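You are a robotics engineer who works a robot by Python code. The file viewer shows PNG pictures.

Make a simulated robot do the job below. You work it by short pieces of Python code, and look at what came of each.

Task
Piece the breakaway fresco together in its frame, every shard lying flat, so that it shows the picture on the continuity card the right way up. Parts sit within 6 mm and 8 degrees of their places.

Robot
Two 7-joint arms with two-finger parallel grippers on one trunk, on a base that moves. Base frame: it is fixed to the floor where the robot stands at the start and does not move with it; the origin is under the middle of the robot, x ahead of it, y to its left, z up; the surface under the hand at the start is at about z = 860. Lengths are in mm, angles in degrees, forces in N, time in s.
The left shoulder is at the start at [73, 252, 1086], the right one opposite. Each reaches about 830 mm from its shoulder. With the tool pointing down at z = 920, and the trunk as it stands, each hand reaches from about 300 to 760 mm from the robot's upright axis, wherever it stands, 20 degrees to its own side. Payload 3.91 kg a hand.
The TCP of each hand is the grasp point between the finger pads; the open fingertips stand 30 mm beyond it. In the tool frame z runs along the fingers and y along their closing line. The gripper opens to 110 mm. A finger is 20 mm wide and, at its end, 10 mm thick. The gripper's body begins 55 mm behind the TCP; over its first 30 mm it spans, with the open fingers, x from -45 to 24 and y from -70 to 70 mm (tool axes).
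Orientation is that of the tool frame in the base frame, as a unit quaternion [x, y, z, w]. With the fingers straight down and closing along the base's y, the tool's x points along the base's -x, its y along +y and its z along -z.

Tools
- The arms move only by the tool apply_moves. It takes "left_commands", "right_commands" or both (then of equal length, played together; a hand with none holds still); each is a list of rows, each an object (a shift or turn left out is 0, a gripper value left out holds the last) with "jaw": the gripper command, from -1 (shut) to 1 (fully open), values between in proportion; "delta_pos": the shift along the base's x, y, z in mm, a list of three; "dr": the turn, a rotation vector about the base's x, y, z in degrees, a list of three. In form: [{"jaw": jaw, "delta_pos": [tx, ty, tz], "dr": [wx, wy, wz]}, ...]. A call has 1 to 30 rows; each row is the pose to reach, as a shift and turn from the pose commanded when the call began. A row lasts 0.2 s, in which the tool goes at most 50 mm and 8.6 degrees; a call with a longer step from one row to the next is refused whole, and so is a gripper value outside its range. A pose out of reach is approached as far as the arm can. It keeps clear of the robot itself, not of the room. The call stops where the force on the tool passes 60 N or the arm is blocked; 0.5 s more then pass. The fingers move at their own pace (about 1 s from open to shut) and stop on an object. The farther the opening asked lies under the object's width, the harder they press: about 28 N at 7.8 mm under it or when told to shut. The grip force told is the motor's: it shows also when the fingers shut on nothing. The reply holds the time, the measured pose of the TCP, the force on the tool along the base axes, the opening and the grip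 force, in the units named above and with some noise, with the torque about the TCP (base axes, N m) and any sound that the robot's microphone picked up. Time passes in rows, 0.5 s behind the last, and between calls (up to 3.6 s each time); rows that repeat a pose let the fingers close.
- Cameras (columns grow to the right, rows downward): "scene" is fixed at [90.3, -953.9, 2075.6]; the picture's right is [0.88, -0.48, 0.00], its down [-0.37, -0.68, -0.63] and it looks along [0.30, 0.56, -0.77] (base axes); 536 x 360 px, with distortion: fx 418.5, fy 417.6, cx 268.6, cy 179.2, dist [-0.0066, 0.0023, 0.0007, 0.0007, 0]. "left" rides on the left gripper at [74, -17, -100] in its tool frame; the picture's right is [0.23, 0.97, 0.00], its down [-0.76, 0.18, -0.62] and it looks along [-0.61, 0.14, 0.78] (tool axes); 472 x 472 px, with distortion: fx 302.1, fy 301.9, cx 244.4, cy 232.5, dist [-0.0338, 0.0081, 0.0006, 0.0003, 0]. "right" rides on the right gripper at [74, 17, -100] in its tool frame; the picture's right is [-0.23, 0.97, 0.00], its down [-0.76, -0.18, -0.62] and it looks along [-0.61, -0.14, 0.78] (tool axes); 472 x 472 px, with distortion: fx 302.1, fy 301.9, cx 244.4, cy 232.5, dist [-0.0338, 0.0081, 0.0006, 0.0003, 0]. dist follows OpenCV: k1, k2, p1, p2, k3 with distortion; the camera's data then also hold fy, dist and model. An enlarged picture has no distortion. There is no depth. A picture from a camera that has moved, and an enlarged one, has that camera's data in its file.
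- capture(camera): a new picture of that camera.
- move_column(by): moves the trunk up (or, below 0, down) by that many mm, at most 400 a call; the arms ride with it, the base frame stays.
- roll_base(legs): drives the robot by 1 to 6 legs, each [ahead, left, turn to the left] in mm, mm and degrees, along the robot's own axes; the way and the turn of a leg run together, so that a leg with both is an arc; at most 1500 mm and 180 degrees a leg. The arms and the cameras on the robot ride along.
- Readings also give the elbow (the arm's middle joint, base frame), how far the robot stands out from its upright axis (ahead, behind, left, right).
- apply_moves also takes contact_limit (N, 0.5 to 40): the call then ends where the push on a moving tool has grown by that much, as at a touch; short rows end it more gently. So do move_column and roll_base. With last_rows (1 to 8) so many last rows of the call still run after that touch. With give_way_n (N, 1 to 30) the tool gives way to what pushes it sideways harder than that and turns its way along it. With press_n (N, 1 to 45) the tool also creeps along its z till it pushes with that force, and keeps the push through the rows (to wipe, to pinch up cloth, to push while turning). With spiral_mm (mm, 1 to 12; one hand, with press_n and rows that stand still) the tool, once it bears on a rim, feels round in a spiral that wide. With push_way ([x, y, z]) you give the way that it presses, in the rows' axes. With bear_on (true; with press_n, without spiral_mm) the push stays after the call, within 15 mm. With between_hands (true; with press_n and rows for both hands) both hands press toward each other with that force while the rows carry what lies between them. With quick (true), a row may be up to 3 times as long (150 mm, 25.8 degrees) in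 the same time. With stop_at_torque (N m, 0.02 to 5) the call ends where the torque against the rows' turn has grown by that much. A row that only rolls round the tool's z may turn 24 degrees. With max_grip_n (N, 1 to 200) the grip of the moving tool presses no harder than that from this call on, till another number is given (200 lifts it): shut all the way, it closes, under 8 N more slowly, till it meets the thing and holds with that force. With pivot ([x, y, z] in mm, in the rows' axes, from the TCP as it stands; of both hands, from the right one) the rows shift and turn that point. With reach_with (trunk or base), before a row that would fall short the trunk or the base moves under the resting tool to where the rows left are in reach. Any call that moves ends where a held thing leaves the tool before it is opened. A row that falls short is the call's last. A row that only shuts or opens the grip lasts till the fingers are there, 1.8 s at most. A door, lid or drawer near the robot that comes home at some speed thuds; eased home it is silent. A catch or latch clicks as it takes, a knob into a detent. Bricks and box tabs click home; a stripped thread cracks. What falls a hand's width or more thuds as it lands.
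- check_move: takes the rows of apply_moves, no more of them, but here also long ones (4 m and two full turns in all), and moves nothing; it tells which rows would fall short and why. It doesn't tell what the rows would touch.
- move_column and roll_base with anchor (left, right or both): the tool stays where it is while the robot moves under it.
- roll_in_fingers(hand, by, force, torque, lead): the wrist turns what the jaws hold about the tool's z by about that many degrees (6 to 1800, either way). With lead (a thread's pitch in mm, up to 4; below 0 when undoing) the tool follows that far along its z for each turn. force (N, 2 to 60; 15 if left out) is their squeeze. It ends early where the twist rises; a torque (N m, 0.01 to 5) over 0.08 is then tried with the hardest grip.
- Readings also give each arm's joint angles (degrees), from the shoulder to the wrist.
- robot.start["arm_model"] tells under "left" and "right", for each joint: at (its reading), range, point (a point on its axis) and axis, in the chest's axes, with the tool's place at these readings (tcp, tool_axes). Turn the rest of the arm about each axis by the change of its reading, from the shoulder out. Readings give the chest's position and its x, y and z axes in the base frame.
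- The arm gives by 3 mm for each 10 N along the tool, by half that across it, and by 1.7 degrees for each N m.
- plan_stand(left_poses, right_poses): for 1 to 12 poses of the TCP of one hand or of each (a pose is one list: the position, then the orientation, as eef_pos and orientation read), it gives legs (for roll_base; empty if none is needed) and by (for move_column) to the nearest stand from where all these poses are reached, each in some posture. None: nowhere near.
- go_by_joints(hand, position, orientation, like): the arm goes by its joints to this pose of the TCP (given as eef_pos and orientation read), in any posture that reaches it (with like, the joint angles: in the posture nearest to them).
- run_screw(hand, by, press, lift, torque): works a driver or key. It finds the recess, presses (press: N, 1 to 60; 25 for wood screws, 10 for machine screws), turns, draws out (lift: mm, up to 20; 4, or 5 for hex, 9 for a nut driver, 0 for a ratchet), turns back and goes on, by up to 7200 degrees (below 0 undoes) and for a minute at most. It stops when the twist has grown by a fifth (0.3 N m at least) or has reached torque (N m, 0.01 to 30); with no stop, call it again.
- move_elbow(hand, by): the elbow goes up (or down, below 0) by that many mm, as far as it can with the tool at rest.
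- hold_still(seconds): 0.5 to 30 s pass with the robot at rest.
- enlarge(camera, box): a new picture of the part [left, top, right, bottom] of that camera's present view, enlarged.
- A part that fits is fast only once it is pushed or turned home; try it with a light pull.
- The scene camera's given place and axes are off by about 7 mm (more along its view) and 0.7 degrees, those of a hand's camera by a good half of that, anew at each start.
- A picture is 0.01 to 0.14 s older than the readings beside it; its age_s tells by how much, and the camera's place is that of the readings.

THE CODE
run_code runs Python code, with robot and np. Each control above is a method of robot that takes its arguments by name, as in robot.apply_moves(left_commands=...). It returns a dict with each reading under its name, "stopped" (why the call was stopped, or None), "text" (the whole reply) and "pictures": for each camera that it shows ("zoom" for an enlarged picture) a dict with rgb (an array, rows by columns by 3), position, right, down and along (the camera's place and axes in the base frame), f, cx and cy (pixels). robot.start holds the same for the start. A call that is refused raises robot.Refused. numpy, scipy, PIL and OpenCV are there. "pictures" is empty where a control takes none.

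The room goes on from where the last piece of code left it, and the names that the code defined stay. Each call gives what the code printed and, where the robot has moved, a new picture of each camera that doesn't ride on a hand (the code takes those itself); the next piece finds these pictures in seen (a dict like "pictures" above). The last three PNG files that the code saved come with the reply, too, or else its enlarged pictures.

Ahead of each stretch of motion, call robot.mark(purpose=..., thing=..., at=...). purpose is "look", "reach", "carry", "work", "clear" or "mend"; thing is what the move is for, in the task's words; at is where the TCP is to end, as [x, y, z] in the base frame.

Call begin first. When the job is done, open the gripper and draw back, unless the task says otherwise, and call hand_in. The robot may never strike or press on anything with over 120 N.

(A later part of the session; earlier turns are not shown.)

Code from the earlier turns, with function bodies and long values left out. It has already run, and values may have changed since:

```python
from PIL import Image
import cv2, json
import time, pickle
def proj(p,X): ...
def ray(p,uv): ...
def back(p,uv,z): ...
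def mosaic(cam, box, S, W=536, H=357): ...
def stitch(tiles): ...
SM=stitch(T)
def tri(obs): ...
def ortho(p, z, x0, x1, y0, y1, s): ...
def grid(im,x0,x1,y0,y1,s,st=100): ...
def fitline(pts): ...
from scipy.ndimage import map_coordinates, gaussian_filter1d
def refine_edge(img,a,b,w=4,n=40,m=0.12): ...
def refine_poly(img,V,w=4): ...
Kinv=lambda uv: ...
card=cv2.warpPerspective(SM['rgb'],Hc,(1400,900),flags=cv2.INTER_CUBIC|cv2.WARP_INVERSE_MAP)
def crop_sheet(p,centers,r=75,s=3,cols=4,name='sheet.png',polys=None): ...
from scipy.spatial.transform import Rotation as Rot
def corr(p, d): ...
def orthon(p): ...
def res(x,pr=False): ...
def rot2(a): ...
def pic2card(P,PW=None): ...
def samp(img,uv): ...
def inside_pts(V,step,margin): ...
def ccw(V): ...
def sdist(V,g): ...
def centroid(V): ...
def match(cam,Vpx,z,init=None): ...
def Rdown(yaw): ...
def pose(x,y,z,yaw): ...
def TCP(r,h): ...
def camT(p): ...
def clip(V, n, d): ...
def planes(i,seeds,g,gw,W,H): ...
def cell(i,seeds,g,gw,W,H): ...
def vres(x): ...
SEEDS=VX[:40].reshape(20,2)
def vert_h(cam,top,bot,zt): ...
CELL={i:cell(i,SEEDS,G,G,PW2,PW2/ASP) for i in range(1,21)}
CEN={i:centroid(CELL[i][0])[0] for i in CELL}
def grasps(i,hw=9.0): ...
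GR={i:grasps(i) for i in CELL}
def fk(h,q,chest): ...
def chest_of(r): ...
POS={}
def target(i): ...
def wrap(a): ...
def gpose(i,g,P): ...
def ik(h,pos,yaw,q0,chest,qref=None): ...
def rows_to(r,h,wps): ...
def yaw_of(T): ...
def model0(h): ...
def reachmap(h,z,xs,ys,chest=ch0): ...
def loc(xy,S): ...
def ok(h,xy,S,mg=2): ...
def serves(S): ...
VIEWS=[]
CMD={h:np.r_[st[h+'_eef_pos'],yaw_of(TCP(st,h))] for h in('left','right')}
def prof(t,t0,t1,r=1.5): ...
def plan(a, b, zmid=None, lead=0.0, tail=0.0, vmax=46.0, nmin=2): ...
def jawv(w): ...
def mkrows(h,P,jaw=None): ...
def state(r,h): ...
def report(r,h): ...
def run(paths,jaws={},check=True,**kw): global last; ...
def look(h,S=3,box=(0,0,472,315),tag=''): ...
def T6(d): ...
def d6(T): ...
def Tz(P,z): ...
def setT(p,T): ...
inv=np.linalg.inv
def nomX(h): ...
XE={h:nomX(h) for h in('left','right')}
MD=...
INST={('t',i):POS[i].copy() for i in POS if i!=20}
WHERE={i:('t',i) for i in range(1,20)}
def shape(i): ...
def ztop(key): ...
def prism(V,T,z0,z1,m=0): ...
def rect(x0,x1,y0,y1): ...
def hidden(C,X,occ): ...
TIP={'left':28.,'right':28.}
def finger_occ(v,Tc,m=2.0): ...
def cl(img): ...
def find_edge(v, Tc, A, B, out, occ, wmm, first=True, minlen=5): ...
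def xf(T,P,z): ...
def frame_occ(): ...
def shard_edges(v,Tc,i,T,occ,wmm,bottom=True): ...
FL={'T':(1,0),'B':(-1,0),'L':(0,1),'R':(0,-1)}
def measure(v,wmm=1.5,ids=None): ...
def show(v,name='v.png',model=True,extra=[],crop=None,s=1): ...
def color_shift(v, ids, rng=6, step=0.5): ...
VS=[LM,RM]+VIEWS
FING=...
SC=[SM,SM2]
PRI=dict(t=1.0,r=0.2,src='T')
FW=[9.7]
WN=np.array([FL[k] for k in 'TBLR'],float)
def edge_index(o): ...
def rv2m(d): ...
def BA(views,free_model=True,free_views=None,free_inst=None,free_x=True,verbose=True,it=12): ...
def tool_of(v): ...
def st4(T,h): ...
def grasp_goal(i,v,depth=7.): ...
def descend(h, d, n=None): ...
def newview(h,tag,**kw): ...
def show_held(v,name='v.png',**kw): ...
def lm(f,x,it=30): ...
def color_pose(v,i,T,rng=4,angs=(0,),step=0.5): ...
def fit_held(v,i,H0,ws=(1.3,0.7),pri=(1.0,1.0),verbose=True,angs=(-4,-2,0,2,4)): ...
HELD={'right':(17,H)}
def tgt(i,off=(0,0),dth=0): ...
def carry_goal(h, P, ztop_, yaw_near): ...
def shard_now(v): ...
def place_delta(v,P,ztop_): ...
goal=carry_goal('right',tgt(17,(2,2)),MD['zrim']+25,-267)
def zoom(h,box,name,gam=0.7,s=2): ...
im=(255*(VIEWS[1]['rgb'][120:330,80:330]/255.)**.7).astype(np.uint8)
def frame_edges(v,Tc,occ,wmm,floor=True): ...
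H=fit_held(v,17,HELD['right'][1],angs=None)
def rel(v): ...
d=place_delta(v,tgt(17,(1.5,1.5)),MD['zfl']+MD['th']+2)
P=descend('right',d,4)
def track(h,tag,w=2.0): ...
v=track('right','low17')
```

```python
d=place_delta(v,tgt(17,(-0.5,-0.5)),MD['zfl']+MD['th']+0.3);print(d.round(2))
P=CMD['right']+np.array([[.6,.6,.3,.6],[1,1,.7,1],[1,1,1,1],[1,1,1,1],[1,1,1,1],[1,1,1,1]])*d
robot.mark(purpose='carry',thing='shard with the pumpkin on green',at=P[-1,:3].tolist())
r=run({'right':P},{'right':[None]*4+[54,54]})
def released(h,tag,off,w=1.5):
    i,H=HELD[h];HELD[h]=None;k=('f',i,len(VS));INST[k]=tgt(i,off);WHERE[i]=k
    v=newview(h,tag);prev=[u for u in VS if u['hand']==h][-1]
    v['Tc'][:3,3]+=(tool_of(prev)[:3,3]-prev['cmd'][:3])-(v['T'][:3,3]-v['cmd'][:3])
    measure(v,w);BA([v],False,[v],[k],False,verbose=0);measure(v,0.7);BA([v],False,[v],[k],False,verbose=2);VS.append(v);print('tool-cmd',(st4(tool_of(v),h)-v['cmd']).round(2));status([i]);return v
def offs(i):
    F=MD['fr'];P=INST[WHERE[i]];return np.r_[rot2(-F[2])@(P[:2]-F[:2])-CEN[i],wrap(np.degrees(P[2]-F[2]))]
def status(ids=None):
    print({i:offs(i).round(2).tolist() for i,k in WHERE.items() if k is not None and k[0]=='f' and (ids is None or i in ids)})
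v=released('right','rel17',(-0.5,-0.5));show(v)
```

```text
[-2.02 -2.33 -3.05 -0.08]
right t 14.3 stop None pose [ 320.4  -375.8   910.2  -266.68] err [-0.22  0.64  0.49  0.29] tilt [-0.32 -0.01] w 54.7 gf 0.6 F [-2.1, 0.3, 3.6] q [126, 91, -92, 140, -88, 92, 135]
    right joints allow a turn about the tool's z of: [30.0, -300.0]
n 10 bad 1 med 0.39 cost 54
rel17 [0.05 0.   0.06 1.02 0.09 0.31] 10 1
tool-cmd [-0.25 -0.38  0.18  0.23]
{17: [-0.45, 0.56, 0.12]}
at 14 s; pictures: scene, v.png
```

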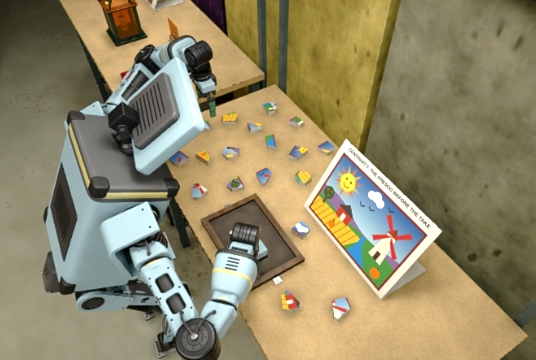

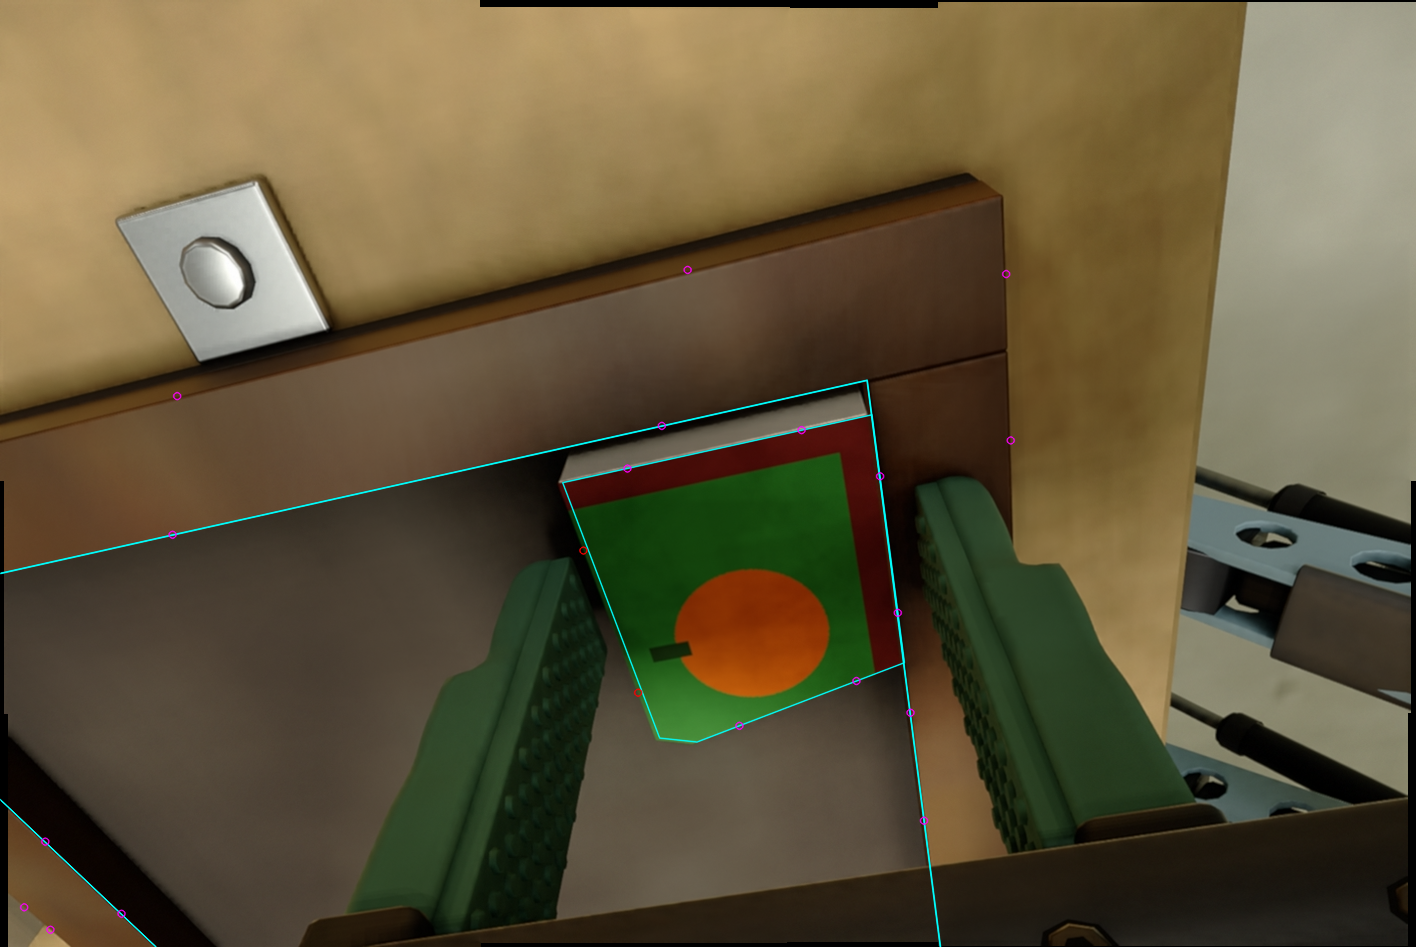

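```python
cc=cv2.GaussianBlur(cl(card),(0,0),1.2)
gx=cv2.Sobel(cc,cv2.CV_32F,1,0)/8;gy=cv2.Sobel(cc,cv2.CV_32F,0,1)/8
Jxx,Jxy,Jyy=[(a*b).sum(-1) for a,b in((gx,gx),(gx,gy),(gy,gy))];mag=np.sqrt(Jxx+Jyy)
bx,bxy,by=[cv2.GaussianBlur(a,(0,0),3) for a in(Jxx,Jxy,Jyy)];coh=np.sqrt((bx-by)**2+4*bxy**2)/(bx+by+1e-6);ang=0.5*np.arctan2(2*bxy,bx-by)
yy,xx=np.nonzero((mag>6)&(coh>0.9));nn=np.c_[np.cos(ang[yy,xx]),np.sin(ang[yy,xx])];pp=np.c_[xx,yy].astype(float)
m1=samp(mag[...,None],pp+nn)[:,0];m2=samp(mag[...,None],pp-nn)[:,0];k=(mag[yy,xx]>=m1)&(mag[yy,xx]>=m2);pp,nn=pp[k],nn[k]
taken=np.zeros(mag.shape,np.uint8);E=[]
for j in np.argsort(-coh[pp[:,1].astype(int),pp[:,0].astype(int)]):
    x,y=pp[j].astype(int)
    if taken[y,x] or min(x,y,1399-x,899-y)<12: continue
    cv2.circle(taken,(int(x),int(y)),13,1,-1);ss=np.arange(-4,4.01,.25);val=samp(cc,pp[j]+ss[:,None]*nn[j]);dc=val[-1]-val[0]
    if np.linalg.norm(dc)<25: continue
    dc/=np.linalg.norm(dc);gg=np.gradient(val@dc);w=np.clip(gg-0.5*gg.max(),0,None);E.append(np.r_[pp[j]+nn[j]*(w@ss)/w.sum(),nn[j],dc])
E=np.array(E);TXU=np.c_[0.5-(E[:,1]+.5)/900,0.5-(E[:,0]+.5)/1400];TXN=-E[:,[3,2]]*[900/184.3,1400/278.9];TXN/=np.linalg.norm(TXN,axis=1)[:,None];TXC=E[:,4:]
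MD.update(th_=MD['H'],tw=MD['W'],ox=0.,oy=0.)
def txp(): return TXU*[MD['th_'],MD['tw']]+[MD['ox'],MD['oy']]
TXI={i:np.nonzero(sdist(shape(i)[0]+CEN[i],txp())<-1.6)[0] for i in range(1,21)};print({i:len(a) for i,a in TXI.items()})
def tex_edges(v,Tc,i,T,occ,wmm):
    p=setT(v,Tc);J=TXI[i];X=xf(T,txp()[J]-CEN[i],0);k=(X-p['position'])@p['along']>30;J,X=J[k],X[k]
    if not len(J):return []
    uv=proj(p,X);Hh,Ww=v['rgb'].shape[:2];k=(uv[:,0]>16)&(uv[:,0]<Ww-16)&(uv[:,1]>18)&(uv[:,1]<Hh-12)&~hidden(p['position'],X,occ);J,X,uv=J[k],X[k],uv[k]
    if not len(J):return []
    N3=TXN[J]@T[:3,:2].T;t=proj(p,X+np.cross(T[:3,2],N3))-uv;t/=np.linalg.norm(t,axis=1)[:,None];n=np.c_[t[:,1],-t[:,0]];q=((proj(p,X+N3)-uv)*n).sum(1);n*=np.sign(q)[:,None];q=np.abs(q)
    w=np.maximum(q*wmm,1.5);ss=np.arange(-np.ceil(w.max())-4,np.ceil(w.max())+4.01,.25)
    if 'cl' not in v: v['cl']=cl(v['rgb'])
    val=gaussian_filter1d(sum(samp(v['cl'],(uv+t*a)[:,None]+ss[None,:,None]*n[:,None]) for a in(-1.5,0,1.5)).reshape(len(J),len(ss),3)/3,3,axis=1)
    gr=np.gradient(val,axis=1)*4;gg=(gr*TXC[J][:,None]).sum(-1);b=np.where(np.abs(ss)<=w[:,None],gg,-9).argmax(1);o=[]
    for a in range(len(J)):
        sl=slice(b[a]-10,b[a]+11);g=gg[a,sl];mx=gg[a,b[a]]
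        if mx<3 or g.max()>mx*1.02 or mx<0.7*np.linalg.norm(gr[a,b[a]]): continue
        ww=np.clip(g-0.5*mx,0,None);e=uv[a]+n[a]*(ww@ss[sl])/ww.sum()
        o.append(dict(pts=np.array([e,e]),sig=1.414*np.hypot(0.3,q[a]*0.11),i=i,lab='T',lev=0,tx=J[a],mag=mx))
    return o
_se=shard_edges
def shard_edges(v,Tc,i,T,occ,wmm,bottom=True):
    o=_se(v,Tc,i,T,occ,wmm,bottom)
    for a in o:a['sig']=np.hypot(a['sig'],0.04*v['f']/np.linalg.norm(T[:3,3]-Tc[:3,3]))
    return o+(tex_edges(v,Tc,i,T,occ,wmm) if v['hand'] else [])
def BA(views,free_model=True,free_views=None,free_inst=None,free_x=True,verbose=True,it=12,K=8):
    allv=views;obs=[(vi,o) for vi,v in enumerate(allv) for o in v.get('obs',[])]
    ks=sorted({o['key'] for _,o in obs if o['key']!='F'},key=str);kix={k:j+1 for j,k in enumerate(ks)};kix['F']=0
    hv=[v for v in allv if v['hand']];slot=[0 if not v['hand'] else 1+[id(u) for u in hv].index(id(v)) for v in allv]
    T0=np.array([SM['Tc']]+[v['Tc'] for v in hv]);nv=len(T0)
    names=['g','W','H','iw','ih','rim','ztab','th','zrim','zfl','th_','tw','ox','oy']
    x0=np.r_[MD['seeds'].ravel(),[MD[k] for k in names],np.zeros(12),TIP['left'],TIP['right'],FW[0],MD['fr'],np.ravel([INST[k] for k in ks]),np.zeros(6*nv)]
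    oI=69;oV=oI+3*(len(ks)+1);free=np.zeros(len(x0),bool)
    if free_model: free[:54]=True;free[oI:oI+3]=True
    if free_x: free[54:69]=True
    for k in ks:
        if free_inst is None or k in free_inst: free[oI+3*kix[k]:oI+3*kix[k]+3]=True
    for j in range(nv):
        if (free_views is None and (j>0 or any(not v['hand'] for v in allv))) or (free_views is not None and j>0 and any(hv[j-1] is u for u in free_views)): free[oV+6*j:oV+6*j+6]=True
    vi=np.array([slot[a] for a,_ in obs]);oi=np.array([kix[o['key']] for _,o in obs]);ei=np.array([edge_index(o) for _,o in obs]);lev=np.array([o['lev'] for _,o in obs])
    tx=np.array([o.get('tx',-1) for _,o in obs]);ist=tx>=0;tN=TXN[tx];tU=TXU[tx]
    ontab=np.array([o['key']!='F' and o['key'][0]=='t' for _,o in obs]);isF=oi==0;wall=ei[:,1]>=20
    nrm=np.array([np.c_[(o['pts']-[allv[a]['cx'],allv[a]['cy']])/allv[a]['f'],[1,1]] for a,o in obs]);wt=np.array([allv[a]['f']/o['sig']/(1.5 if not allv[a]['hand'] else 1) for a,o in obs])
    cen=np.array([CEN[o['i']] if o['i'] else np.zeros(2) for _,o in obs]);X0={h:XE[h].copy() for h in XE}
    isrc=inv(np.array([v['T'] for v in hv]));hx=np.array([0 if v['hand']=='left' else 1 for v in hv]);NX=[nomX('left'),nomX('right')]
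    pw=np.array([v.get('pw',1.) for v in hv]);S0=camT(SM);nw=WN[np.maximum(ei[:,1]-20,0)];ax=np.abs(nw[:,0])
    def unpack(x):
        D=x[oV:].reshape(-1,6);T=T0.copy();T[:,:3,:3]=rv2m(D[:,:3])@T0[:,:3,:3];T[:,:3,3]+=D[:,3:]
        return T,[X0['left']@T6(x[54:60]),X0['right']@T6(x[60:66])]
    def f(y,split=False):
        x=x0.copy();x[free]=y;S=x[:40].reshape(20,2);g,W,H,iw,ih,rim,ztab,th,zrim,zfl,th_,tw,ox,oy=x[40:54];T,X=unpack(x);P=x[oI:oV].reshape(-1,3)[oi]
        a=S[ei[:,0]];b=S[np.minimum(ei[:,1],19)];n=b-a;n/=np.maximum(np.linalg.norm(n,axis=1),1e-9)[:,None];d=(n*(a+b)).sum(1)/2-g
        n=np.where(ist[:,None],tN,np.where(wall[:,None],nw,n));d=np.where(wall,np.where(isF,(ax*ih+(1-ax)*iw)/2+(lev==3)*rim,(ax*H+(1-ax)*W)/2-g),d)
        d=np.where(ist,(n*(tU*[th_,tw]+[ox,oy])).sum(1),d)-(n*cen).sum(1)
        z=np.where(isF,np.where(lev==4,zfl,zrim),np.where(ontab,ztab,zfl)+th*(lev==0))
        c,s=np.cos(P[:,2]),np.sin(P[:,2]);N=np.stack([c*n[:,0]-s*n[:,1],s*n[:,0]+c*n[:,1]],1)
        A=np.c_[P[:,:2]+N*d[:,None],z]-T[vi,:3,3];m=np.c_[-A[:,2]*N[:,0],-A[:,2]*N[:,1],A[:,0]*N[:,0]+A[:,1]*N[:,1]];m=np.einsum('nij,ni->nj',T[vi,:3,:3],m)
        r=np.einsum('nkj,nj->nk',nrm,m)/np.hypot(m[:,0],m[:,1])[:,None]*wt[:,None]
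        E=isrc@T[1:]@inv(np.array(X))[hx];pe=np.c_[np.degrees(Rot.from_matrix(E[:,:3,:3]).as_rotvec()),E[:,:3,3]]
        fr_=[0]
        if free_x:
          for j,h in enumerate(('left','right')):
            Xi=inv(X[j])
            for v,sy,sx,uv in FING[h]:
                q=Xi@[sx*x[68],sy*v['w']/2,x[66+j],1];fr_+=list((q[:2]/q[2]*v['f']+[v['cx'],v['cy']]-uv)/2.5)
        pr=np.r_[(pe/np.r_[[PRI['r']]*3,[PRI['t']]*3]*pw[:,None]).ravel(),np.ravel([d6(inv(NX[j])@X[j])/[.5,.5,.5,4,4,4] for j in(0,1)]),(x[66:68]-30)/0.1,(x[68]-9.8)/0.3,fr_,
                 d6(inv(S0)@T[0])/[1,1,1,12,12,12],(S-SEEDS).ravel()/5,(g-0.66)/0.5,(W-iw)/3,(H-ih)/3,(th-20)/1,(zrim-zfl-12)/1,(zfl-ztab-6)/2,(th_-H)/2,(tw-W)/2,ox,oy,(x[oI:oV]-x0[oI:oV])/np.tile([3,3,.05],len(ks)+1)]
        if split: return r,pe,np.array(fr_)*2.5
        rr=np.sqrt((r*r).sum(1,keepdims=True)+1e-12)
        return np.r_[(r*np.sqrt(K*np.log1p(rr*rr/K))/rr).ravel(),pr]
    y=x0[free].copy();lam=1e-6;eps=np.full(len(x0),1e-4);eps[oI+2:oV:3]=1e-6;eps=eps[free];r=f(y)
    for k in range(it):
        J=np.stack([(f(y+np.eye(1,len(y),j)[0]*eps[j])-r)/eps[j] for j in range(len(y))],1);Hs=J.T@J;gr=J.T@r;c0=r@r
        for _ in range(10):
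            dy=-np.linalg.solve(Hs+lam*np.diag(np.diag(Hs)+1e-9),gr);rn=f(y+dy)
            if rn@rn<c0: y=y+dy;r=rn;lam=max(lam/10,1e-10);break
            lam*=10
        if c0-r@r<0.02:break
    x=x0.copy();x[free]=y;T,X=unpack(x);er,pe,fe=f(y,True);sd=np.zeros(len(x0));sd[free]=np.sqrt(np.abs(np.diag(inv(Hs+1e-9*np.eye(len(y))))))
    MD['seeds']=x[:40].reshape(20,2);MD.update(zip(names,x[40:54]));MD['fr']=x[oI:oI+3];XE['left'],XE['right']=X;TIP['left'],TIP['right'],FW[0]=x[66:69]
    for k in ks: INST[k]=x[oI+3*kix[k]:oI+3*kix[k]+3]
    for v in SC:v['Tc']=T[0]
    for j,v in enumerate(hv):
        v['Tc']=T[j+1];v['pe']=pe[j]
        if free[oV+6*(j+1)]: v['sd']=sd[oV+6*(j+1):oV+6*(j+2)]
    for (a,o),e in zip(obs,er): o['res']=e;o['bad']=np.abs(e).max()>3.5
    if verbose:
        print('n',len(obs),'bad',sum(o['bad'] for _,o in obs),'med',np.median(np.abs(er[~ist])).round(2),np.median(np.abs(er[ist])).round(2) if ist.any() else '','cost',round(r@r),end=' ')
        if free_model: print({k:f'{MD[k]:.2f}±{sd[40+j]:.2f}' for j,k in enumerate(names)},'fr',MD['fr'][:2].round(2),np.degrees(MD['fr'][2]).round(2))
        if free_x: print('XE',[np.r_[d6(inv(NX[j])@X[j])[:3],X[j][:3,3]].round(2).tolist() for j in(0,1)],'fing',np.abs(fe).max().round(1))
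        if verbose>1:
            for v in hv:
                if free_views is None or any(v is u for u in free_views): print(v['tag'],v['pe'].round(2),len(v['obs']),sum(o['bad'] for o in v['obs']))
        else: print()
def fit_held(v,i,H0,ws=(1.2,0.6),pri=(1.0,1.0),verbose=True,angs=(-4,-2,0,2,4),bottom=True):
    V,lab=shape(i);Tc=v['Tc'];fo=finger_occ(v,Tc,1.2)
    H=inv(Tc)@color_pose(v,i,Tc@H0,angs=angs)[0] if angs else H0.copy()
    for w in ws:
        obs=shard_edges(v,Tc,i,Tc@H,fo,w,bottom);A=[];B=[];tp=txp()
        for o in obs:
            if 'tx' in o: a=tp[o['tx']]-CEN[i];n=TXN[o['tx']];b=a+[-n[1],n[0]]
            else: e=lab.index(o['lab']);a,b=V[e],V[(e+1)%len(V)]
            A.append(np.r_[a,-MD['th']*o['lev'],1]);B.append(np.r_[b,-MD['th']*o['lev'],1])
        A=np.array(A);B=np.array(B);nr=np.array([np.c_[(o['pts']-[v['cx'],v['cy']])/v['f'],[1,1]] for o in obs]);wt=np.array([v['f']/o['sig'] for o in obs])
        def f(d,sp=False):
            T=(H0@T6(d))[:3];m=np.cross(A@T.T,B@T.T);r=np.einsum('nkj,nj->nk',nr,m)/np.hypot(m[:,0],m[:,1])[:,None]*wt[:,None]
            if sp:return r
            rr=np.sqrt((r*r).sum(1,keepdims=True)+1e-12);k=rob[0]
            return np.r_[(r*np.sqrt(k*np.log1p(rr*rr/k))/rr).ravel(),d[:2]/pri[0],d[2]/8,d[3:5]/5,d[5]/pri[1]]
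        rob=[100];x,Hs=lm(f,d6(inv(H0)@H));rob=[8];x,Hs=lm(f,x);H=H0@T6(x)
    er=f(x,True)
    for o,e in zip(obs,er):o['res']=e;o['bad']=np.abs(e).max()>3.5
    v['hobs']=obs;v['held']=(i,H);Tt=XE[v['hand']]@H;ist=np.array(['tx' in o for o in obs])
    if verbose: print('held',i,'n',len(obs),'edge res',np.abs(er[~ist]).max(1).round(1),'tex',np.median(np.abs(er[ist])).round(2),'change',x.round(2),'depth',round(TIP[v['hand']]-Tt[2,3],2),'xy',Tt[:2,3].round(2),'tilt',np.degrees(Tt[:2,2]).round(2))
    return H
t0=time.time()
for rep in range(2):
    for u in VS+SC: measure(u,0.8 if rep==0 else 0.5)
    BA(VS+SC,verbose=1+rep,it=15)
print(time.time()-t0);status()
for u in VS:
    if u.get('held'): fit_held(u,17,u['held'][1],angs=None);rel(u)
show(v)
```

```text
{1: 49, 2: 31, 3: 48, 4: 71, 5: 80, 6: 33, 7: 51, 8: 123, 9: 25, 10: 58, 11: 63, 12: 33, 13: 73, 14: 45, 15: 48, 16: 44, 17: 40, 18: 68, 19: 45, 20: 15}
n 1373 bad 1 med 0.38 0.16 cost 510 {'g': '0.63±0.02', 'W': '279.73±0.32', 'H': '184.71±0.22', 'iw': '279.85±0.32', 'ih': '184.99±0.21', 'rim': '20.10±0.04', 'ztab': '858.14±0.52', 'th': '19.89±0.07', 'zrim': '877.35±0.51', 'zfl': '866.20±0.51', 'th_': '184.87±0.21', 'tw': '279.91±0.32', 'ox': '0.09±0.03', 'oy': '0.02±0.02'} fr [ 383.93 -259.46] 2.95
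XE [[-0.02, -0.25, -0.32, 72.21, -18.94, -98.09], [-0.2, -0.07, -0.2, 72.99, 14.35, -95.61]] fing 3.5

n 1376 bad 0 med 0.37 0.16 cost 470 {'g': '0.63±0.02', 'W': '279.75±0.32', 'H': '184.73±0.22', 'iw': '279.83±0.32', 'ih': '184.96±0.21', 'rim': '20.13±0.04', 'ztab': '858.09±0.52', 'th': '19.93±0.07', 'zrim': '877.35±0.51', 'zfl': '866.21±0.51', 'th_': '184.88±0.21', 'tw': '279.93±0.32', 'ox': '0.10±0.02', 'oy': '0.02±0.02'} fr [ 383.93 -259.42] 2.96
XE [[-0.01, -0.25, -0.32, 72.21, -18.94, -98.1], [-0.23, -0.07, -0.22, 73.03, 14.37, -95.56]] fing 3.5
startleft [ 0.03 -0.02  0.05 -0.39 -0.84 -0.69] 531 0
startright [ 0.14 -0.01  0.04  0.21  0.12  0.43] 368 0
mid17 [ 0.16 -0.12  0.06  1.68  0.59  0.01] 131 0
hov17 [-0.18  0.06 -0.05  0.11 -0.56  0.56] 128 0
grip17 [ 0.    0.02  0.02  0.26  0.16 -1.11] 41 0
over17 [ 0.02  0.08 -0.04  0.48 -0.18  0.44] 12 0
low17 [-0.12  0.04 -0.12  0.4   0.17  0.16] 6 0
rel17 [ 0.05 -0.01  0.07  0.64  0.09  0.16] 50 0
5.680691242218018
{17: [0.46, 1.05, 0.23]}
held 17 n 45 edge res [3.6 0.8 2.6 0.8 0.5] tex 0.1 change [ 0.3   0.13  0.02  0.22  0.49 -0.42] depth 5.71 xy [-0.9  -1.77] tilt [-0.07  0.08]
shard 17 offset [ 165.76 -144.33] turn 124.45 above floor -8.22 tilt [0.05 0.02] tool-cmd [ 0.26 -0.03  0.34 -0.1 ]
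held 17 n 45 edge res [1.2 0.4 2.2 0.6 1.2] tex 0.17 change [ 0.1   0.05 -0.05  0.26  0.52 -0.26] depth 6.03 xy [-0.69 -1.73] tilt [-0.37  0.14]
shard 17 offset [2.06 0.65] turn -0.05 above floor 14.74 tilt [-0.02  0.44] tool-cmd [-0.42 -0.8  -1.02 -0.01]
held 17 n 45 edge res [2.9 0.3 2.3 0.4 2. ] tex 0.17 change [ 0.11  0.19  0.02  0.33  0.6  -0.45] depth 6.29 xy [-0.54 -1.73] tilt [-0.55  0.01]
shard 17 offset [2.02 2.52] turn 0.09 above floor 2.68 tilt [0.07 0.76] tool-cmd [-0.28 -0.3  -0.22  0.09]
at 14 s; pictures: v.png
```

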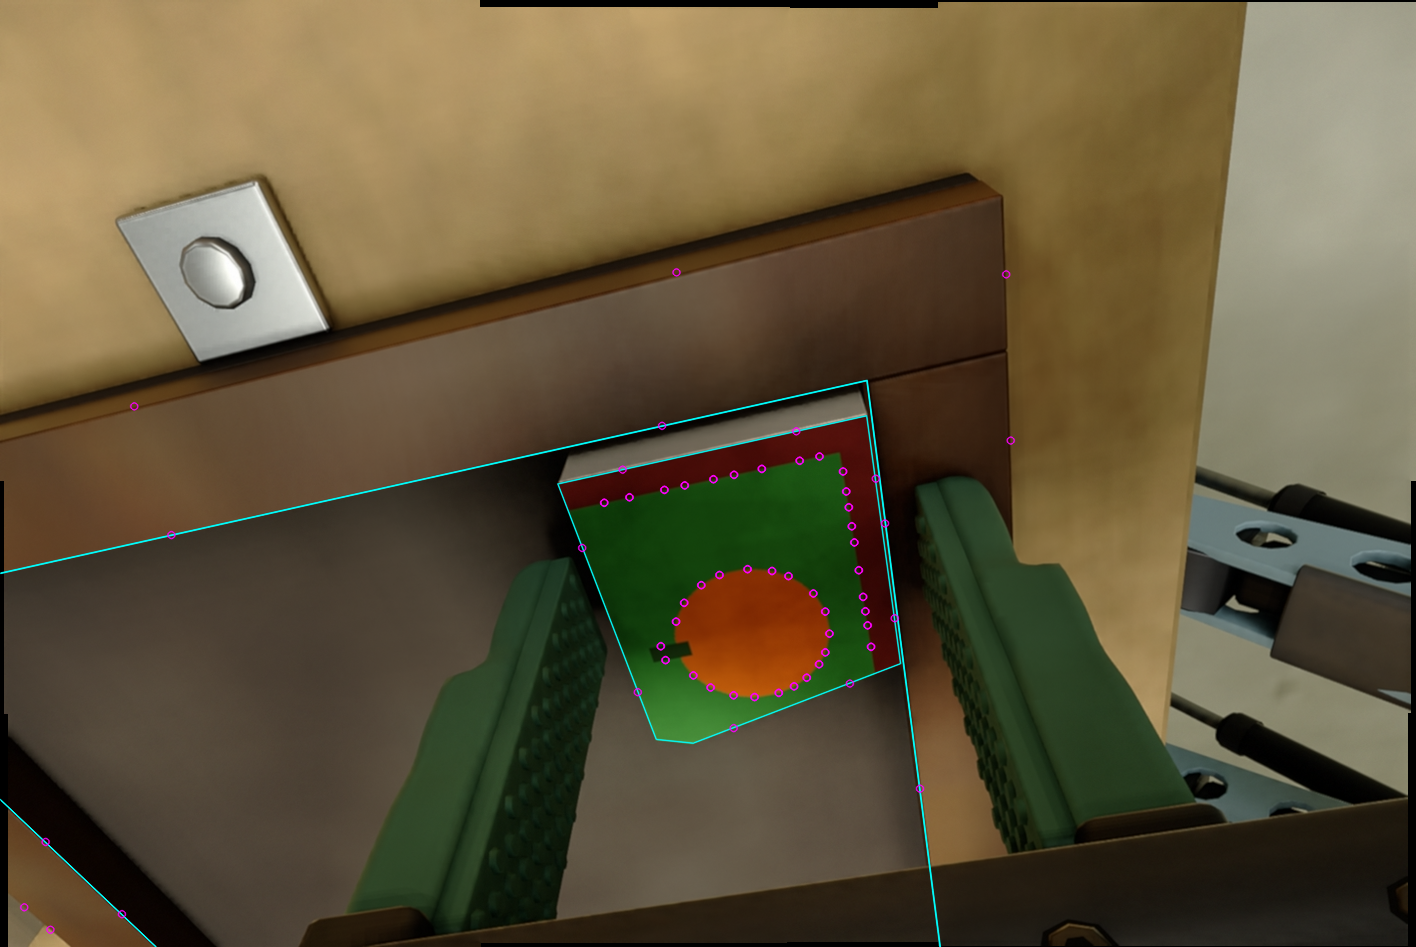

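```python
r=robot.hold_still(seconds=0.6);last=r;report(r,'right');print(r['right_moment'])
for u in VS[-4:]:
    Xi=inv(XE['right']);o=[]
    for sy,sx in((-1,1),(-1,-1),(1,1)):
        q=Xi@[sx*FW[0],sy*u['w']/2,30,1];o.append((q[:2]/q[2]*u['f']+[u['cx'],u['cy']]).round(0).tolist())
    print(u['tag'],u['w'],o,tool_of(u)[:3,3].round(2))
a={o['tx']:o['pts'][0]-[VS[-4]['cx'],VS[-4]['cy']] for o in VS[-4]['hobs'] if 'tx' in o}
for u in VS[-3:-1]:
    dd=np.array([o['pts'][0]-[u['cx'],u['cy']]-a[o['tx']] for o in u['hobs'] if o.get('tx') in a]);print(dd.mean(0).round(2),dd.std(0).round(2),u['f'],VS[-4]['f'])
z=zoom('right',[160,120,330,290],'a.png')
```

```text
right t 14.9 stop None pose [ 320.5  -375.8   910.1  -266.76] err [-0.12  0.64  0.39  0.21] tilt [-0.41  0.07] w 54.7 gf 0.5 F [-1.7, 0.6, 2.9] q [126, 91, -92, 140, -88, 92, 135]
[-0.04, 0.11, -0.03]
grip17 44.4 [[604.0, 550.0], [638.0, 645.0], [878.0, 493.0]] [ 496.91 -512.86  902.21]
over17 44.4 [[604.0, 550.0], [638.0, 645.0], [878.0, 493.0]] [ 322.51 -376.47  924.86]
low17 44.4 [[604.0, 550.0], [638.0, 645.0], [878.0, 493.0]] [ 322.35 -374.41  912.54]
rel17 54.7 [[574.0, 556.0], [610.0, 650.0], [912.0, 486.0]] [ 320.35 -376.44  910.04]
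[-0.1  -0.13] [0.18 0.09] 877.7 877.7
[-0.2  -0.05] [0.28 0.13] 877.7 877.7
at 15 s; pictures: scene, a.png
```

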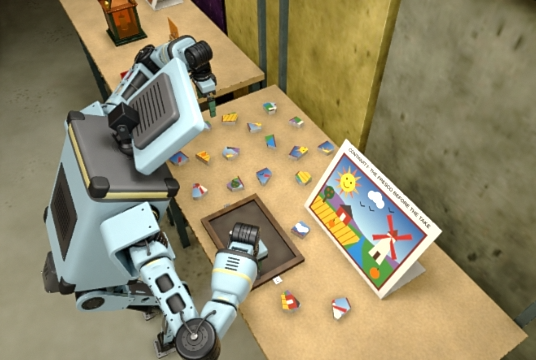

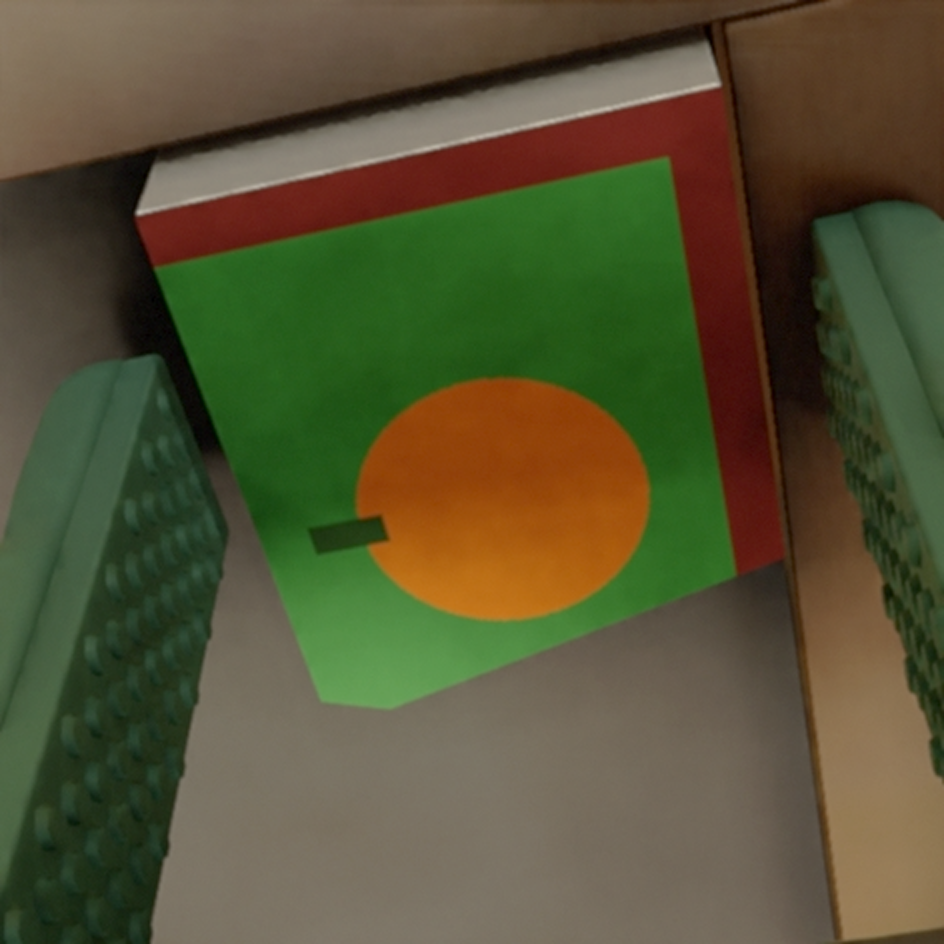

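```python
FING['right']+=[(v,-1,1,(570,558)),(v,-1,-1,(607,651)),(v,1,1,(916.5,487))]
for h in FING: FING[h]=[(dict(w=u['w']+1.5,f=u['f'],cx=u['cx'],cy=u['cy']),a,b,c) for u,a,b,c in FING[h]]
BA(VS+SC,verbose=2,it=15)
print('tip above rim',tool_of(v)[2,3]-30-MD['zrim']);status()
```

```text
n 1376 bad 0 med 0.37 0.16 cost 468 {'g': '0.63±0.02', 'W': '279.92±0.32', 'H': '184.84±0.22', 'iw': '280.00±0.32', 'ih': '185.07±0.21', 'rim': '20.14±0.04', 'ztab': '859.47±0.52', 'th': '19.94±0.07', 'zrim': '878.73±0.50', 'zfl': '867.58±0.51', 'th_': '184.98±0.21', 'tw': '280.10±0.32', 'ox': '0.10±0.02', 'oy': '0.02±0.02'} fr [ 383.85 -259.56] 3.02
XE [[-0.01, -0.22, -0.34, 73.12, -19.25, -99.77], [-0.21, -0.04, -0.25, 73.86, 14.45, -97.07]] fing 3.4
startleft [ 0.04 -0.03  0.01 -0.71 -0.43 -0.61] 531 0
startright [ 0.15 -0.03  0.02 -0.42 -0.11  0.33] 368 0
mid17 [ 0.17 -0.14  0.05  0.77  0.45 -0.05] 131 0
hov17 [-0.17  0.05 -0.06 -0.58 -0.42  0.56] 128 0
grip17 [ 0.    0.01  0.01 -0.41  0.31 -1.08] 41 0
over17 [ 0.02  0.06 -0.06 -0.04 -0.32  0.46] 12 0
low17 [-0.12  0.03 -0.14 -0.11  0.02  0.18] 6 0
rel17 [ 0.05 -0.02  0.05  0.12 -0.05  0.19] 50 0
tip above rim 1.286302446894183
{17: [0.46, 1.05, 0.23]}
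at 15 s; pictures: none, as the robot has not moved
```

```python
CT={'left':31.2,'right':31.2}
a=CMD['right'].copy();up=np.array([0,0,1.8,0]);d=np.r_[rot2(MD['fr'][2])@[-0.55,-1.5],0,-0.1]
P=np.array([a+up,a+up,a+up,a+up+d*.5,a+up+d,a+up+d,a+up+d,a+up+d])
robot.mark(purpose='work',thing='shard with the pumpkin on green, into its corner',at=P[-1,:3].tolist())
r=run({'right':P},{'right':[None,41,41,41,41,41,41,54]})
HELD['right']=(17,None)
v=released('right','rel17b',(-0.3,-0.3));show(v,crop=(400,250,1100,850))
```

```text
right t 17.0 stop None pose [ 321.4  -378.1   910.6  -267.32] err [ 1.25 -0.13 -0.91 -0.26] tilt [ 0.   -0.16] w 53.8 gf 0.1 F [0.0, 0.0, -0.7] q [126, 92, -92, 140, -88, 92, 135]
    right joints allow a turn about the tool's z of: [30.0, -300.0]
n 50 bad 0 med 0.56 0.19 cost 32 rel17b [ 0.12  0.03 -0.   -0.47  1.06  0.26] 50 0
tool-cmd [ 0.18  0.28 -1.17 -0.25]
{17: [-0.16, -0.29, -0.27]}
at 17 s; pictures: scene, v.png
```

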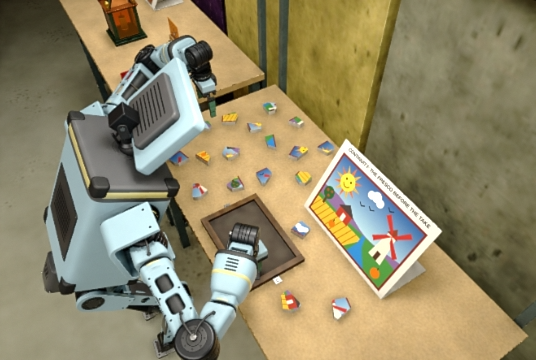

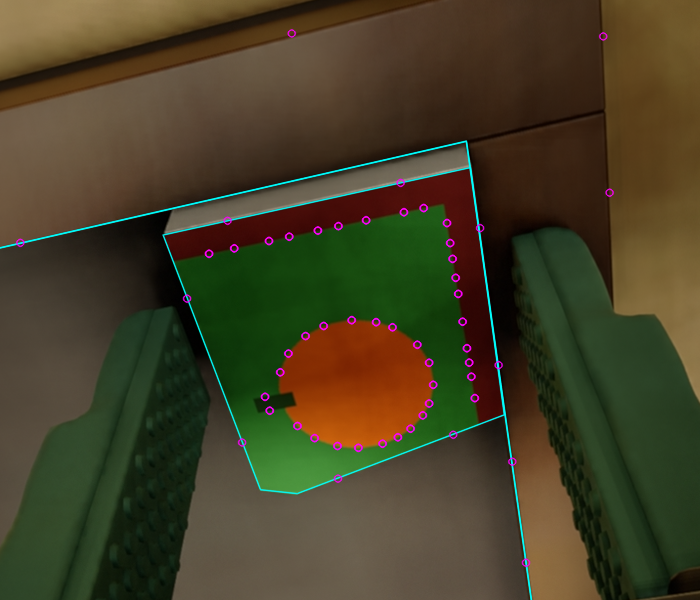

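```python
t0=time.time();OR={}
for x in range(590,229,-30):
    line=''
    for y in range(60,-241,-20):
        r=robot.plan_stand(left_poses=[pose(x,y,905,180),pose(x,y,950,180)])
        OR[x,y]=(r.get('legs')==[] and r.get('by')==0)
        line+='#' if OR[x,y] else ('c' if r.get('legs')==[] else '.')
    print(x,line)
print(time.time()-t0)
```

```text
590 ................
560 ................
530 ###.............
500 ######..........
470 ########........
440 #########.......
410 ###########.....
380 ############....
350 ############....
320 ############....
290 ###########cc...
260 ###########c....
230 cccccccccccc....
76.22583293914795
at 17 s; pictures: scene
```

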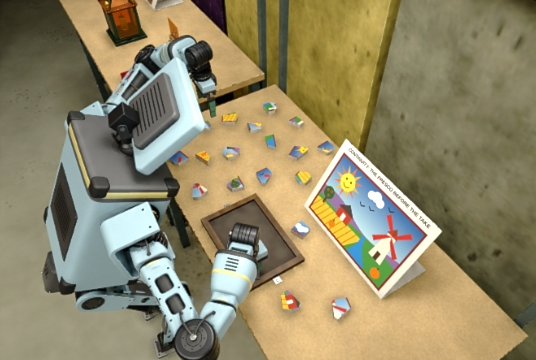

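```python
def chk(h,wps,other=None):
    a={h+'_commands':mkrows(h,np.array(wps,float))}
    return robot.check_move(**a)['text']
for x in(600,550,500,450,400,350,300,270):
    ys_=list(range(40,-261,-20))
    t=chk('left',[(x,120,950,-30)]+[(x,y,930,-30) for y in ys_])
    import re
    m=re.search(r'row (\d+)',t);print(x,'first fail y',ys_[int(m.group(1))-2] if m else None,t[t.find('('):][:130])
```

```text
600 first fail y -100 (row 9: the arm would meet the robot's body; short by 20.0 mm and 0.0 degrees; no clear posture reaches the last pose from here; i
550 first fail y -140 (row 11: the arm would meet the robot's body; short by 19.0 mm and 0.0 degrees; no clear posture reaches the last pose from here; 
500 first fail y -160 (row 12: the arm would meet the robot's body; short by 17.0 mm and 0.0 degrees; no clear posture reaches the last pose from here; 
450 first fail y -180 (row 13: the arm would meet the robot's body; short by 19.0 mm and 0.0 degrees; no clear posture reaches the last pose from here; 
400 first fail y -180 (row 13: the arm would meet the robot's body; short by 10.0 mm and 0.0 degrees; no clear posture reaches the last pose from here; 
350 first fail y -180 (row 13: the arm would meet the robot's body; short by 18.0 mm and 0.0 degrees; no clear posture reaches the last pose from here; 
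300 first fail y -160 (row 12: the arm would meet the robot's body; short by 10.0 mm and 0.0 degrees; no clear posture reaches the last pose from here; 
270 first fail y -260 (row 1: joint 4 at its end (1 is at the shoulder); short by 27.0 mm and 3.0 degrees; no clear posture reaches the last pose from h
at 17 s; pictures: scene
```

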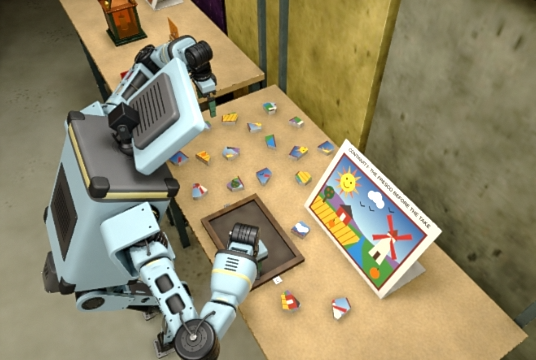

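```python
def marg(h,xy,S):
    p=loc(xy,np.array(S,float));y=p[1] if h=='left' else -p[1];d=np.hypot(p[0]-73,y-252)
    lim=np.interp(p[0],[200,300,350,400,450,500,550,600,650,700],[-110,-150,-162,-170,-161,-143,-121,-80,-10,120])
    m=min(628-d,d-250,(y-lim))
    if abs(y)<280: m=min(m,p[0]-275)
    return m
def smarg(i,S): return max((min(marg(h,POS[i],S),marg(h,tgt(i),S)),h[0]) for h in('left','right'))
for i in range(1,20): POS[i]=INST['t',i].copy()
ST=[];MG=[]
for X in range(-80,141,10):
    for Y in range(-300,201,10):
        for Hd in range(-40,41,5):
            c=[rot2(np.radians(Hd))@np.array([60,y])+[X,Y] for y in(-170,170)]
            if max(p[0]-(222-0.052*p[1]) for p in c)>-30: continue
            ST.append((X,Y,Hd))
ST=np.array(ST,float)
def margv(h,xy):
    a=np.radians(ST[:,2]);dx,dy=xy[0]-ST[:,0],xy[1]-ST[:,1];x=np.cos(a)*dx+np.sin(a)*dy;y=(-np.sin(a)*dx+np.cos(a)*dy)*(1 if h=='left' else -1);d=np.hypot(x-73,y-252)
    m=np.minimum(np.minimum(628-d,d-250),y-np.interp(x,[200,300,350,400,450,500,550,600,650,700],[-110,-150,-162,-170,-161,-143,-121,-80,-10,120]))
    return np.where(np.abs(y)<280,np.minimum(m,x-275),m)
MG={i:np.maximum(*[np.minimum(margv(h,POS[i]),margv(h,tgt(i))) for h in('left','right')]) for i in range(1,21)}
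print('A',{i:(round(smarg(i,(0,0,0))[0]),smarg(i,(0,0,0))[1]) for i in range(1,21) if smarg(i,(0,0,0))[0]>-30})
for grp in([1,2,3,4,5,6],[1,2,3,4],[1,2,3,4,5,6,9,20],[14,11,20,9,8],[14,11,20,9,8,7,10,12],[14,11,20,9,8,7,10,12,6,5],[14,11,20,9,8,7,10,12,6,5,4],[14]):
    m=np.min([MG[i] for i in grp],0);b=np.argsort(-m)[:3];print(grp,[(ST[k].tolist(),round(m[k])) for k in b]);print('    ',{i:(round(smarg(i,ST[b[0]])[0]),smarg(i,ST[b[0]])[1]) for i in range(1,21) if smarg(i,ST[b[0]])[0]>0})
```

```text
A {5: (0, 'r'), 7: (24, 'l'), 8: (-6, 'l'), 10: (1, 'r'), 11: (-14, 'r'), 12: (98, 'r'), 13: (54, 'r'), 15: (31, 'r'), 16: (129, 'r'), 17: (29, 'r'), 18: (28, 'r'), 19: (65, 'r')}
[1, 2, 3, 4, 5, 6] [([30.0, 190.0, 40.0], 24), ([30.0, -100.0, -40.0], 24), ([30.0, 200.0, 40.0], 23)]
     {1: (44, 'r'), 2: (40, 'r'), 3: (24, 'r'), 4: (27, 'r'), 5: (69, 'r'), 6: (121, 'r'), 9: (89, 'r'), 10: (16, 'r'), 12: (66, 'r'), 16: (114, 'r'), 17: (19, 'r'), 18: (31, 'r'), 20: (37, 'r')}
[1, 2, 3, 4] [([30.0, 190.0, 40.0], 24), ([30.0, -100.0, -40.0], 24), ([30.0, 200.0, 40.0], 23)]
     {1: (44, 'r'), 2: (40, 'r'), 3: (24, 'r'), 4: (27, 'r'), 5: (69, 'r'), 6: (121, 'r'), 9: (89, 'r'), 10: (16, 'r'), 12: (66, 'r'), 16: (114, 'r'), 17: (19, 'r'), 18: (31, 'r'), 20: (37, 'r')}
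[1, 2, 3, 4, 5, 6, 9, 20] [([30.0, 190.0, 40.0], 24), ([30.0, -100.0, -40.0], 24), ([30.0, 200.0, 40.0], 23)]
     {1: (44, 'r'), 2: (40, 'r'), 3: (24, 'r'), 4: (27, 'r'), 5: (69, 'r'), 6: (121, 'r'), 9: (89, 'r'), 10: (16, 'r'), 12: (66, 'r'), 16: (114, 'r'), 17: (19, 'r'), 18: (31, 'r'), 20: (37, 'r')}
[14, 11, 20, 9, 8] [([-40.0, -210.0, -10.0], 39), ([-60.0, -200.0, -15.0], 39), ([-20.0, -220.0, -5.0], 38)]
     {5: (7, 'l'), 6: (30, 'l'), 7: (20, 'l'), 8: (39, 'l'), 9: (127, 'l'), 10: (135, 'l'), 11: (67, 'l'), 12: (128, 'l'), 13: (81, 'l'), 14: (41, 'l'), 16: (45, 'l'), 17: (97, 'r'), 18: (108, 'r'), 19: (87, 'r'), 20: (140, 'l')}
[14, 11, 20, 9, 8, 7, 10, 12] [([-80.0, -180.0, -25.0], 33), ([-70.0, -180.0, -20.0], 30), ([-30.0, -210.0, -10.0], 29)]
     {5: (26, 'l'), 6: (45, 'l'), 7: (33, 'l'), 8: (33, 'l'), 9: (134, 'l'), 10: (117, 'l'), 11: (66, 'l'), 12: (146, 'l'), 13: (62, 'l'), 14: (33, 'l'), 16: (64, 'l'), 17: (8, 'r'), 18: (23, 'r'), 20: (136, 'l')}
[14, 11, 20, 9, 8, 7, 10, 12, 6, 5] [([-20.0, -220.0, -10.0], 29), ([-40.0, -210.0, -15.0], 28), ([0.0, -230.0, -5.0], 28)]
     {5: (29, 'l'), 6: (48, 'l'), 7: (35, 'l'), 8: (29, 'l'), 9: (120, 'l'), 10: (113, 'l'), 11: (45, 'l'), 12: (149, 'l'), 13: (58, 'l'), 14: (33, 'l'), 16: (67, 'l'), 17: (81, 'r'), 18: (88, 'r'), 19: (109, 'r'), 20: (136, 'l')}
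[14, 11, 20, 9, 8, 7, 10, 12, 6, 5, 4] [([-70.0, 200.0, 30.0], 13), ([-70.0, -160.0, -30.0], 12), ([-20.0, -210.0, -15.0], 10)]
     {4: (14, 'r'), 5: (52, 'r'), 6: (72, 'r'), 7: (58, 'r'), 8: (13, 'r'), 9: (135, 'r'), 10: (96, 'r'), 11: (50, 'r'), 12: (165, 'r'), 13: (40, 'r'), 14: (14, 'r'), 16: (85, 'r'), 18: (29, 'r'), 20: (121, 'r')}
[14] [([-80.0, 20.0, 25.0], 149), ([-80.0, 20.0, 30.0], 149), ([-80.0, 10.0, 30.0], 147)]
     {10: (48, 'r'), 12: (130, 'r'), 13: (18, 'r'), 14: (149, 'r'), 15: (39, 'r'), 16: (118, 'r'), 17: (54, 'r'), 18: (9, 'r'), 19: (29, 'r'), 20: (33, 'r')}
at 17 s; pictures: none, as the robot has not moved
```

```python
from scipy.optimize import linprog
def upd_cells():
    global CELL,GR,ADJ
    CELL={i:cell(i,MD['seeds'],MD['g'],MD['g'],MD['W'],MD['H']) for i in range(1,21)}
    GR={i:grasps(i) for i in CELL};ADJ={}
    for i in CELL:
        V,lab=cell(i,MD['seeds'],0,0,MD['W'],MD['H']);ADJ[i]=[]
        for e,l in enumerate(lab):
            a,b=V[e],V[(e+1)%len(V)];d=(b-a)/np.linalg.norm(b-a);n=np.array([d[1],-d[0]])
            g0=2*MD['g'] if not isinstance(l,str) else MD['g']+((MD['ih']-MD['H']) if l in 'TB' else (MD['iw']-MD['W']))/2
            ADJ[i].append((l,n,a,b,g0))
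upd_cells()
def disp(o,i,p): r=p-CEN[i];return np.array(o[:2])+np.radians(o[2])*np.array([-r[1],r[0]])
def gaps(i,o,placed):
    out={}
    for l,n,a,b,g0 in ADJ[i]:
        if isinstance(l,str) or l in placed:
            out[l]=[round(float(g0+n@((0 if isinstance(l,str) else disp(placed[l],l,p))-disp(o,i,p))),2) for p in(a,b)]
    return out
def placed_now(): return {i:offs(i) for i,k in WHERE.items() if k is not None and k[0]=='f'}
def solve(order,placed,fg=0.55,wg=0.2,verbose=True,slide=2.0):
    order=[i for i in order if i not in placed];ix={i:k for k,i in enumerate(order)};NV=13;n_=len(order)*NV
    # f(0,1) u(2,3) c1,c2,c3(4..6) |f|(7,8) |u-f|(9,10) slack(11) spare
    A=[];B=[];c=np.zeros(n_);bd=[]
    for i in order:
        o=ix[i]*NV;c[o+4:o+12]=[-10,-3,-.6,.06,.06,.1,.1,25];bd+=[(-2.2,2.2)]*2+[(-5,5)]*2+[(-2,1.0),(0,.4),(0,.5),(0,9),(0,9),(0,slide),(0,slide),(0,9),(0,0)]
        for k in(0,1):
            for s in(1,-1):
                r=np.zeros(n_);r[o+k]=s;r[o+7+k]=-1;A.append(r);B.append(0)
                r=np.zeros(n_);r[o+2+k]=s;r[o+k]=-s;r[o+9+k]=-1;A.append(r);B.append(0)
        for l,n,a,b,g0 in ADJ[i]:
            w=isinstance(l,str)
            if not w and l not in placed and ix[l]>ix[i]: continue
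            g=g0+(min(n@disp(placed[l],l,p) for p in(a,b)) if l in placed else 0);base=np.zeros(n_)
            if not w and l not in placed: base[ix[l]*NV:ix[l]*NV+2]=-n
            r=base.copy();r[o:o+2]=n;r[o+11]=-1;A.append(r);B.append(g-(wg if w else fg))
            r=base.copy();r[o+2:o+4]=n;r[o+4:o+7]=1;A.append(r);B.append(g)
    s=linprog(c,np.array(A),np.array(B),bounds=bd);X=s.x.reshape(-1,NV)
    R={i:dict(f=X[ix[i],:2],u=X[ix[i],2:4],c=X[ix[i],4:7].sum()) for i in order}
    if verbose: print(' '.join(f"{i}:{R[i]['c']:.2f}" for i in order))
    return R,-s.fun
pl=placed_now()
def cost(order): return solve(order,pl,verbose=False)[1]
ORD=[19,18,15,14,12,16,8,13,7,11,6,5,10,9,20,2,1,4,3];R,c0=solve(ORD,pl);print(c0)
rng=np.random.default_rng(0);best=list(ORD);t0=time.time()
while time.time()-t0<40:
    o=list(best)
    if rng.random()<0.2: lo,hi=15,19
    else: lo,hi=3,15
    a,b=rng.integers(lo,hi,2);o.insert(b,o.pop(a));c=cost(o)
    if c>c0+1e-6:c0=c;best=o
print(best,c0);R,_=solve(best,pl)
for i in R:print(i,R[i]['f'].round(1),R[i]['u'].round(1))
o2=[19,15,14,12,16,8,13,7,11,6,5,18,10,9,20,2,1,4,3];print(solve(o2,pl)[1])
o3=[19,15,14,12,16,8,13,7,11,6,5,18,2,4,3,1,10,9,20];print(solve(o3,pl)[1])
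```

```text
19:1.90 18:1.90 15:1.90 14:1.00 12:1.68 16:1.90 8:1.15 13:1.40 7:1.90 11:1.08 6:1.90 5:1.57 10:1.90 9:1.07 20:1.40 2:1.25 1:1.40 4:1.31 3:1.40
207.13604359011828
[19, 18, 15, 14, 12, 16, 11, 8, 13, 7, 6, 20, 5, 10, 9, 2, 1, 4, 3] 207.3216726299497
19:1.90 18:1.90 15:1.90 14:1.00 12:1.69 16:1.90 11:1.15 8:1.13 13:1.40 7:1.90 6:1.90 20:1.40 5:1.57 10:1.62 9:1.09 2:1.25 1:1.40 4:1.37 3:1.40
19 [0.  0.5] [0.  1.2]
18 [-0.1 -0.6] [-0.1 -0.6]
15 [-0.5 -0.1] [-0.5  1.3]
14 [-0.3  0.3] [-0.3  0.3]
12 [-0.  -0.4] [-1.   1.6]
16 [ 0.5 -0.2] [-1.2  0.4]
11 [-0.1 -0.2] [0.4 1.8]
8 [ 0.4 -0.5] [ 0.4 -0.5]
13 [-0. -0.] [ 1.4 -0.7]
7 [-0.4  0.3] [ 0.4 -1.2]
6 [-0.5 -1. ] [1.2 0.8]
20 [-0.1 -0.8] [0.5 0.1]
5 [-0.5  0.4] [ 0.8 -1.4]
10 [-0.9 -0.6] [ 0.2 -0.3]
9 [-0.   0.1] [-0.9 -0.7]
2 [-0.   0.1] [-0.   0.6]
1 [-0.6  0.2] [-0.6  0.2]
4 [-0.6  0.2] [-0.6 -0.7]
3 [-0.7 -0. ] [-0.7 -0. ]
19:1.90 15:1.90 14:1.00 12:1.75 16:1.90 8:1.90 13:1.90 7:1.90 11:1.90 6:1.90 5:1.90 18:1.47 10:1.90 9:1.40 20:1.40 2:1.27 1:1.40 4:1.40 3:1.40
210.96518755955788
19:1.90 15:1.90 14:1.00 12:1.64 16:1.90 8:1.90 13:1.90 7:1.90 11:1.90 6:1.90 5:1.90 18:1.45 2:1.28 4:1.59 3:1.90 1:1.40 10:1.87 9:1.44 20:1.40
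211.19834498093397
at 17 s; pictures: none, as the robot has not moved
```

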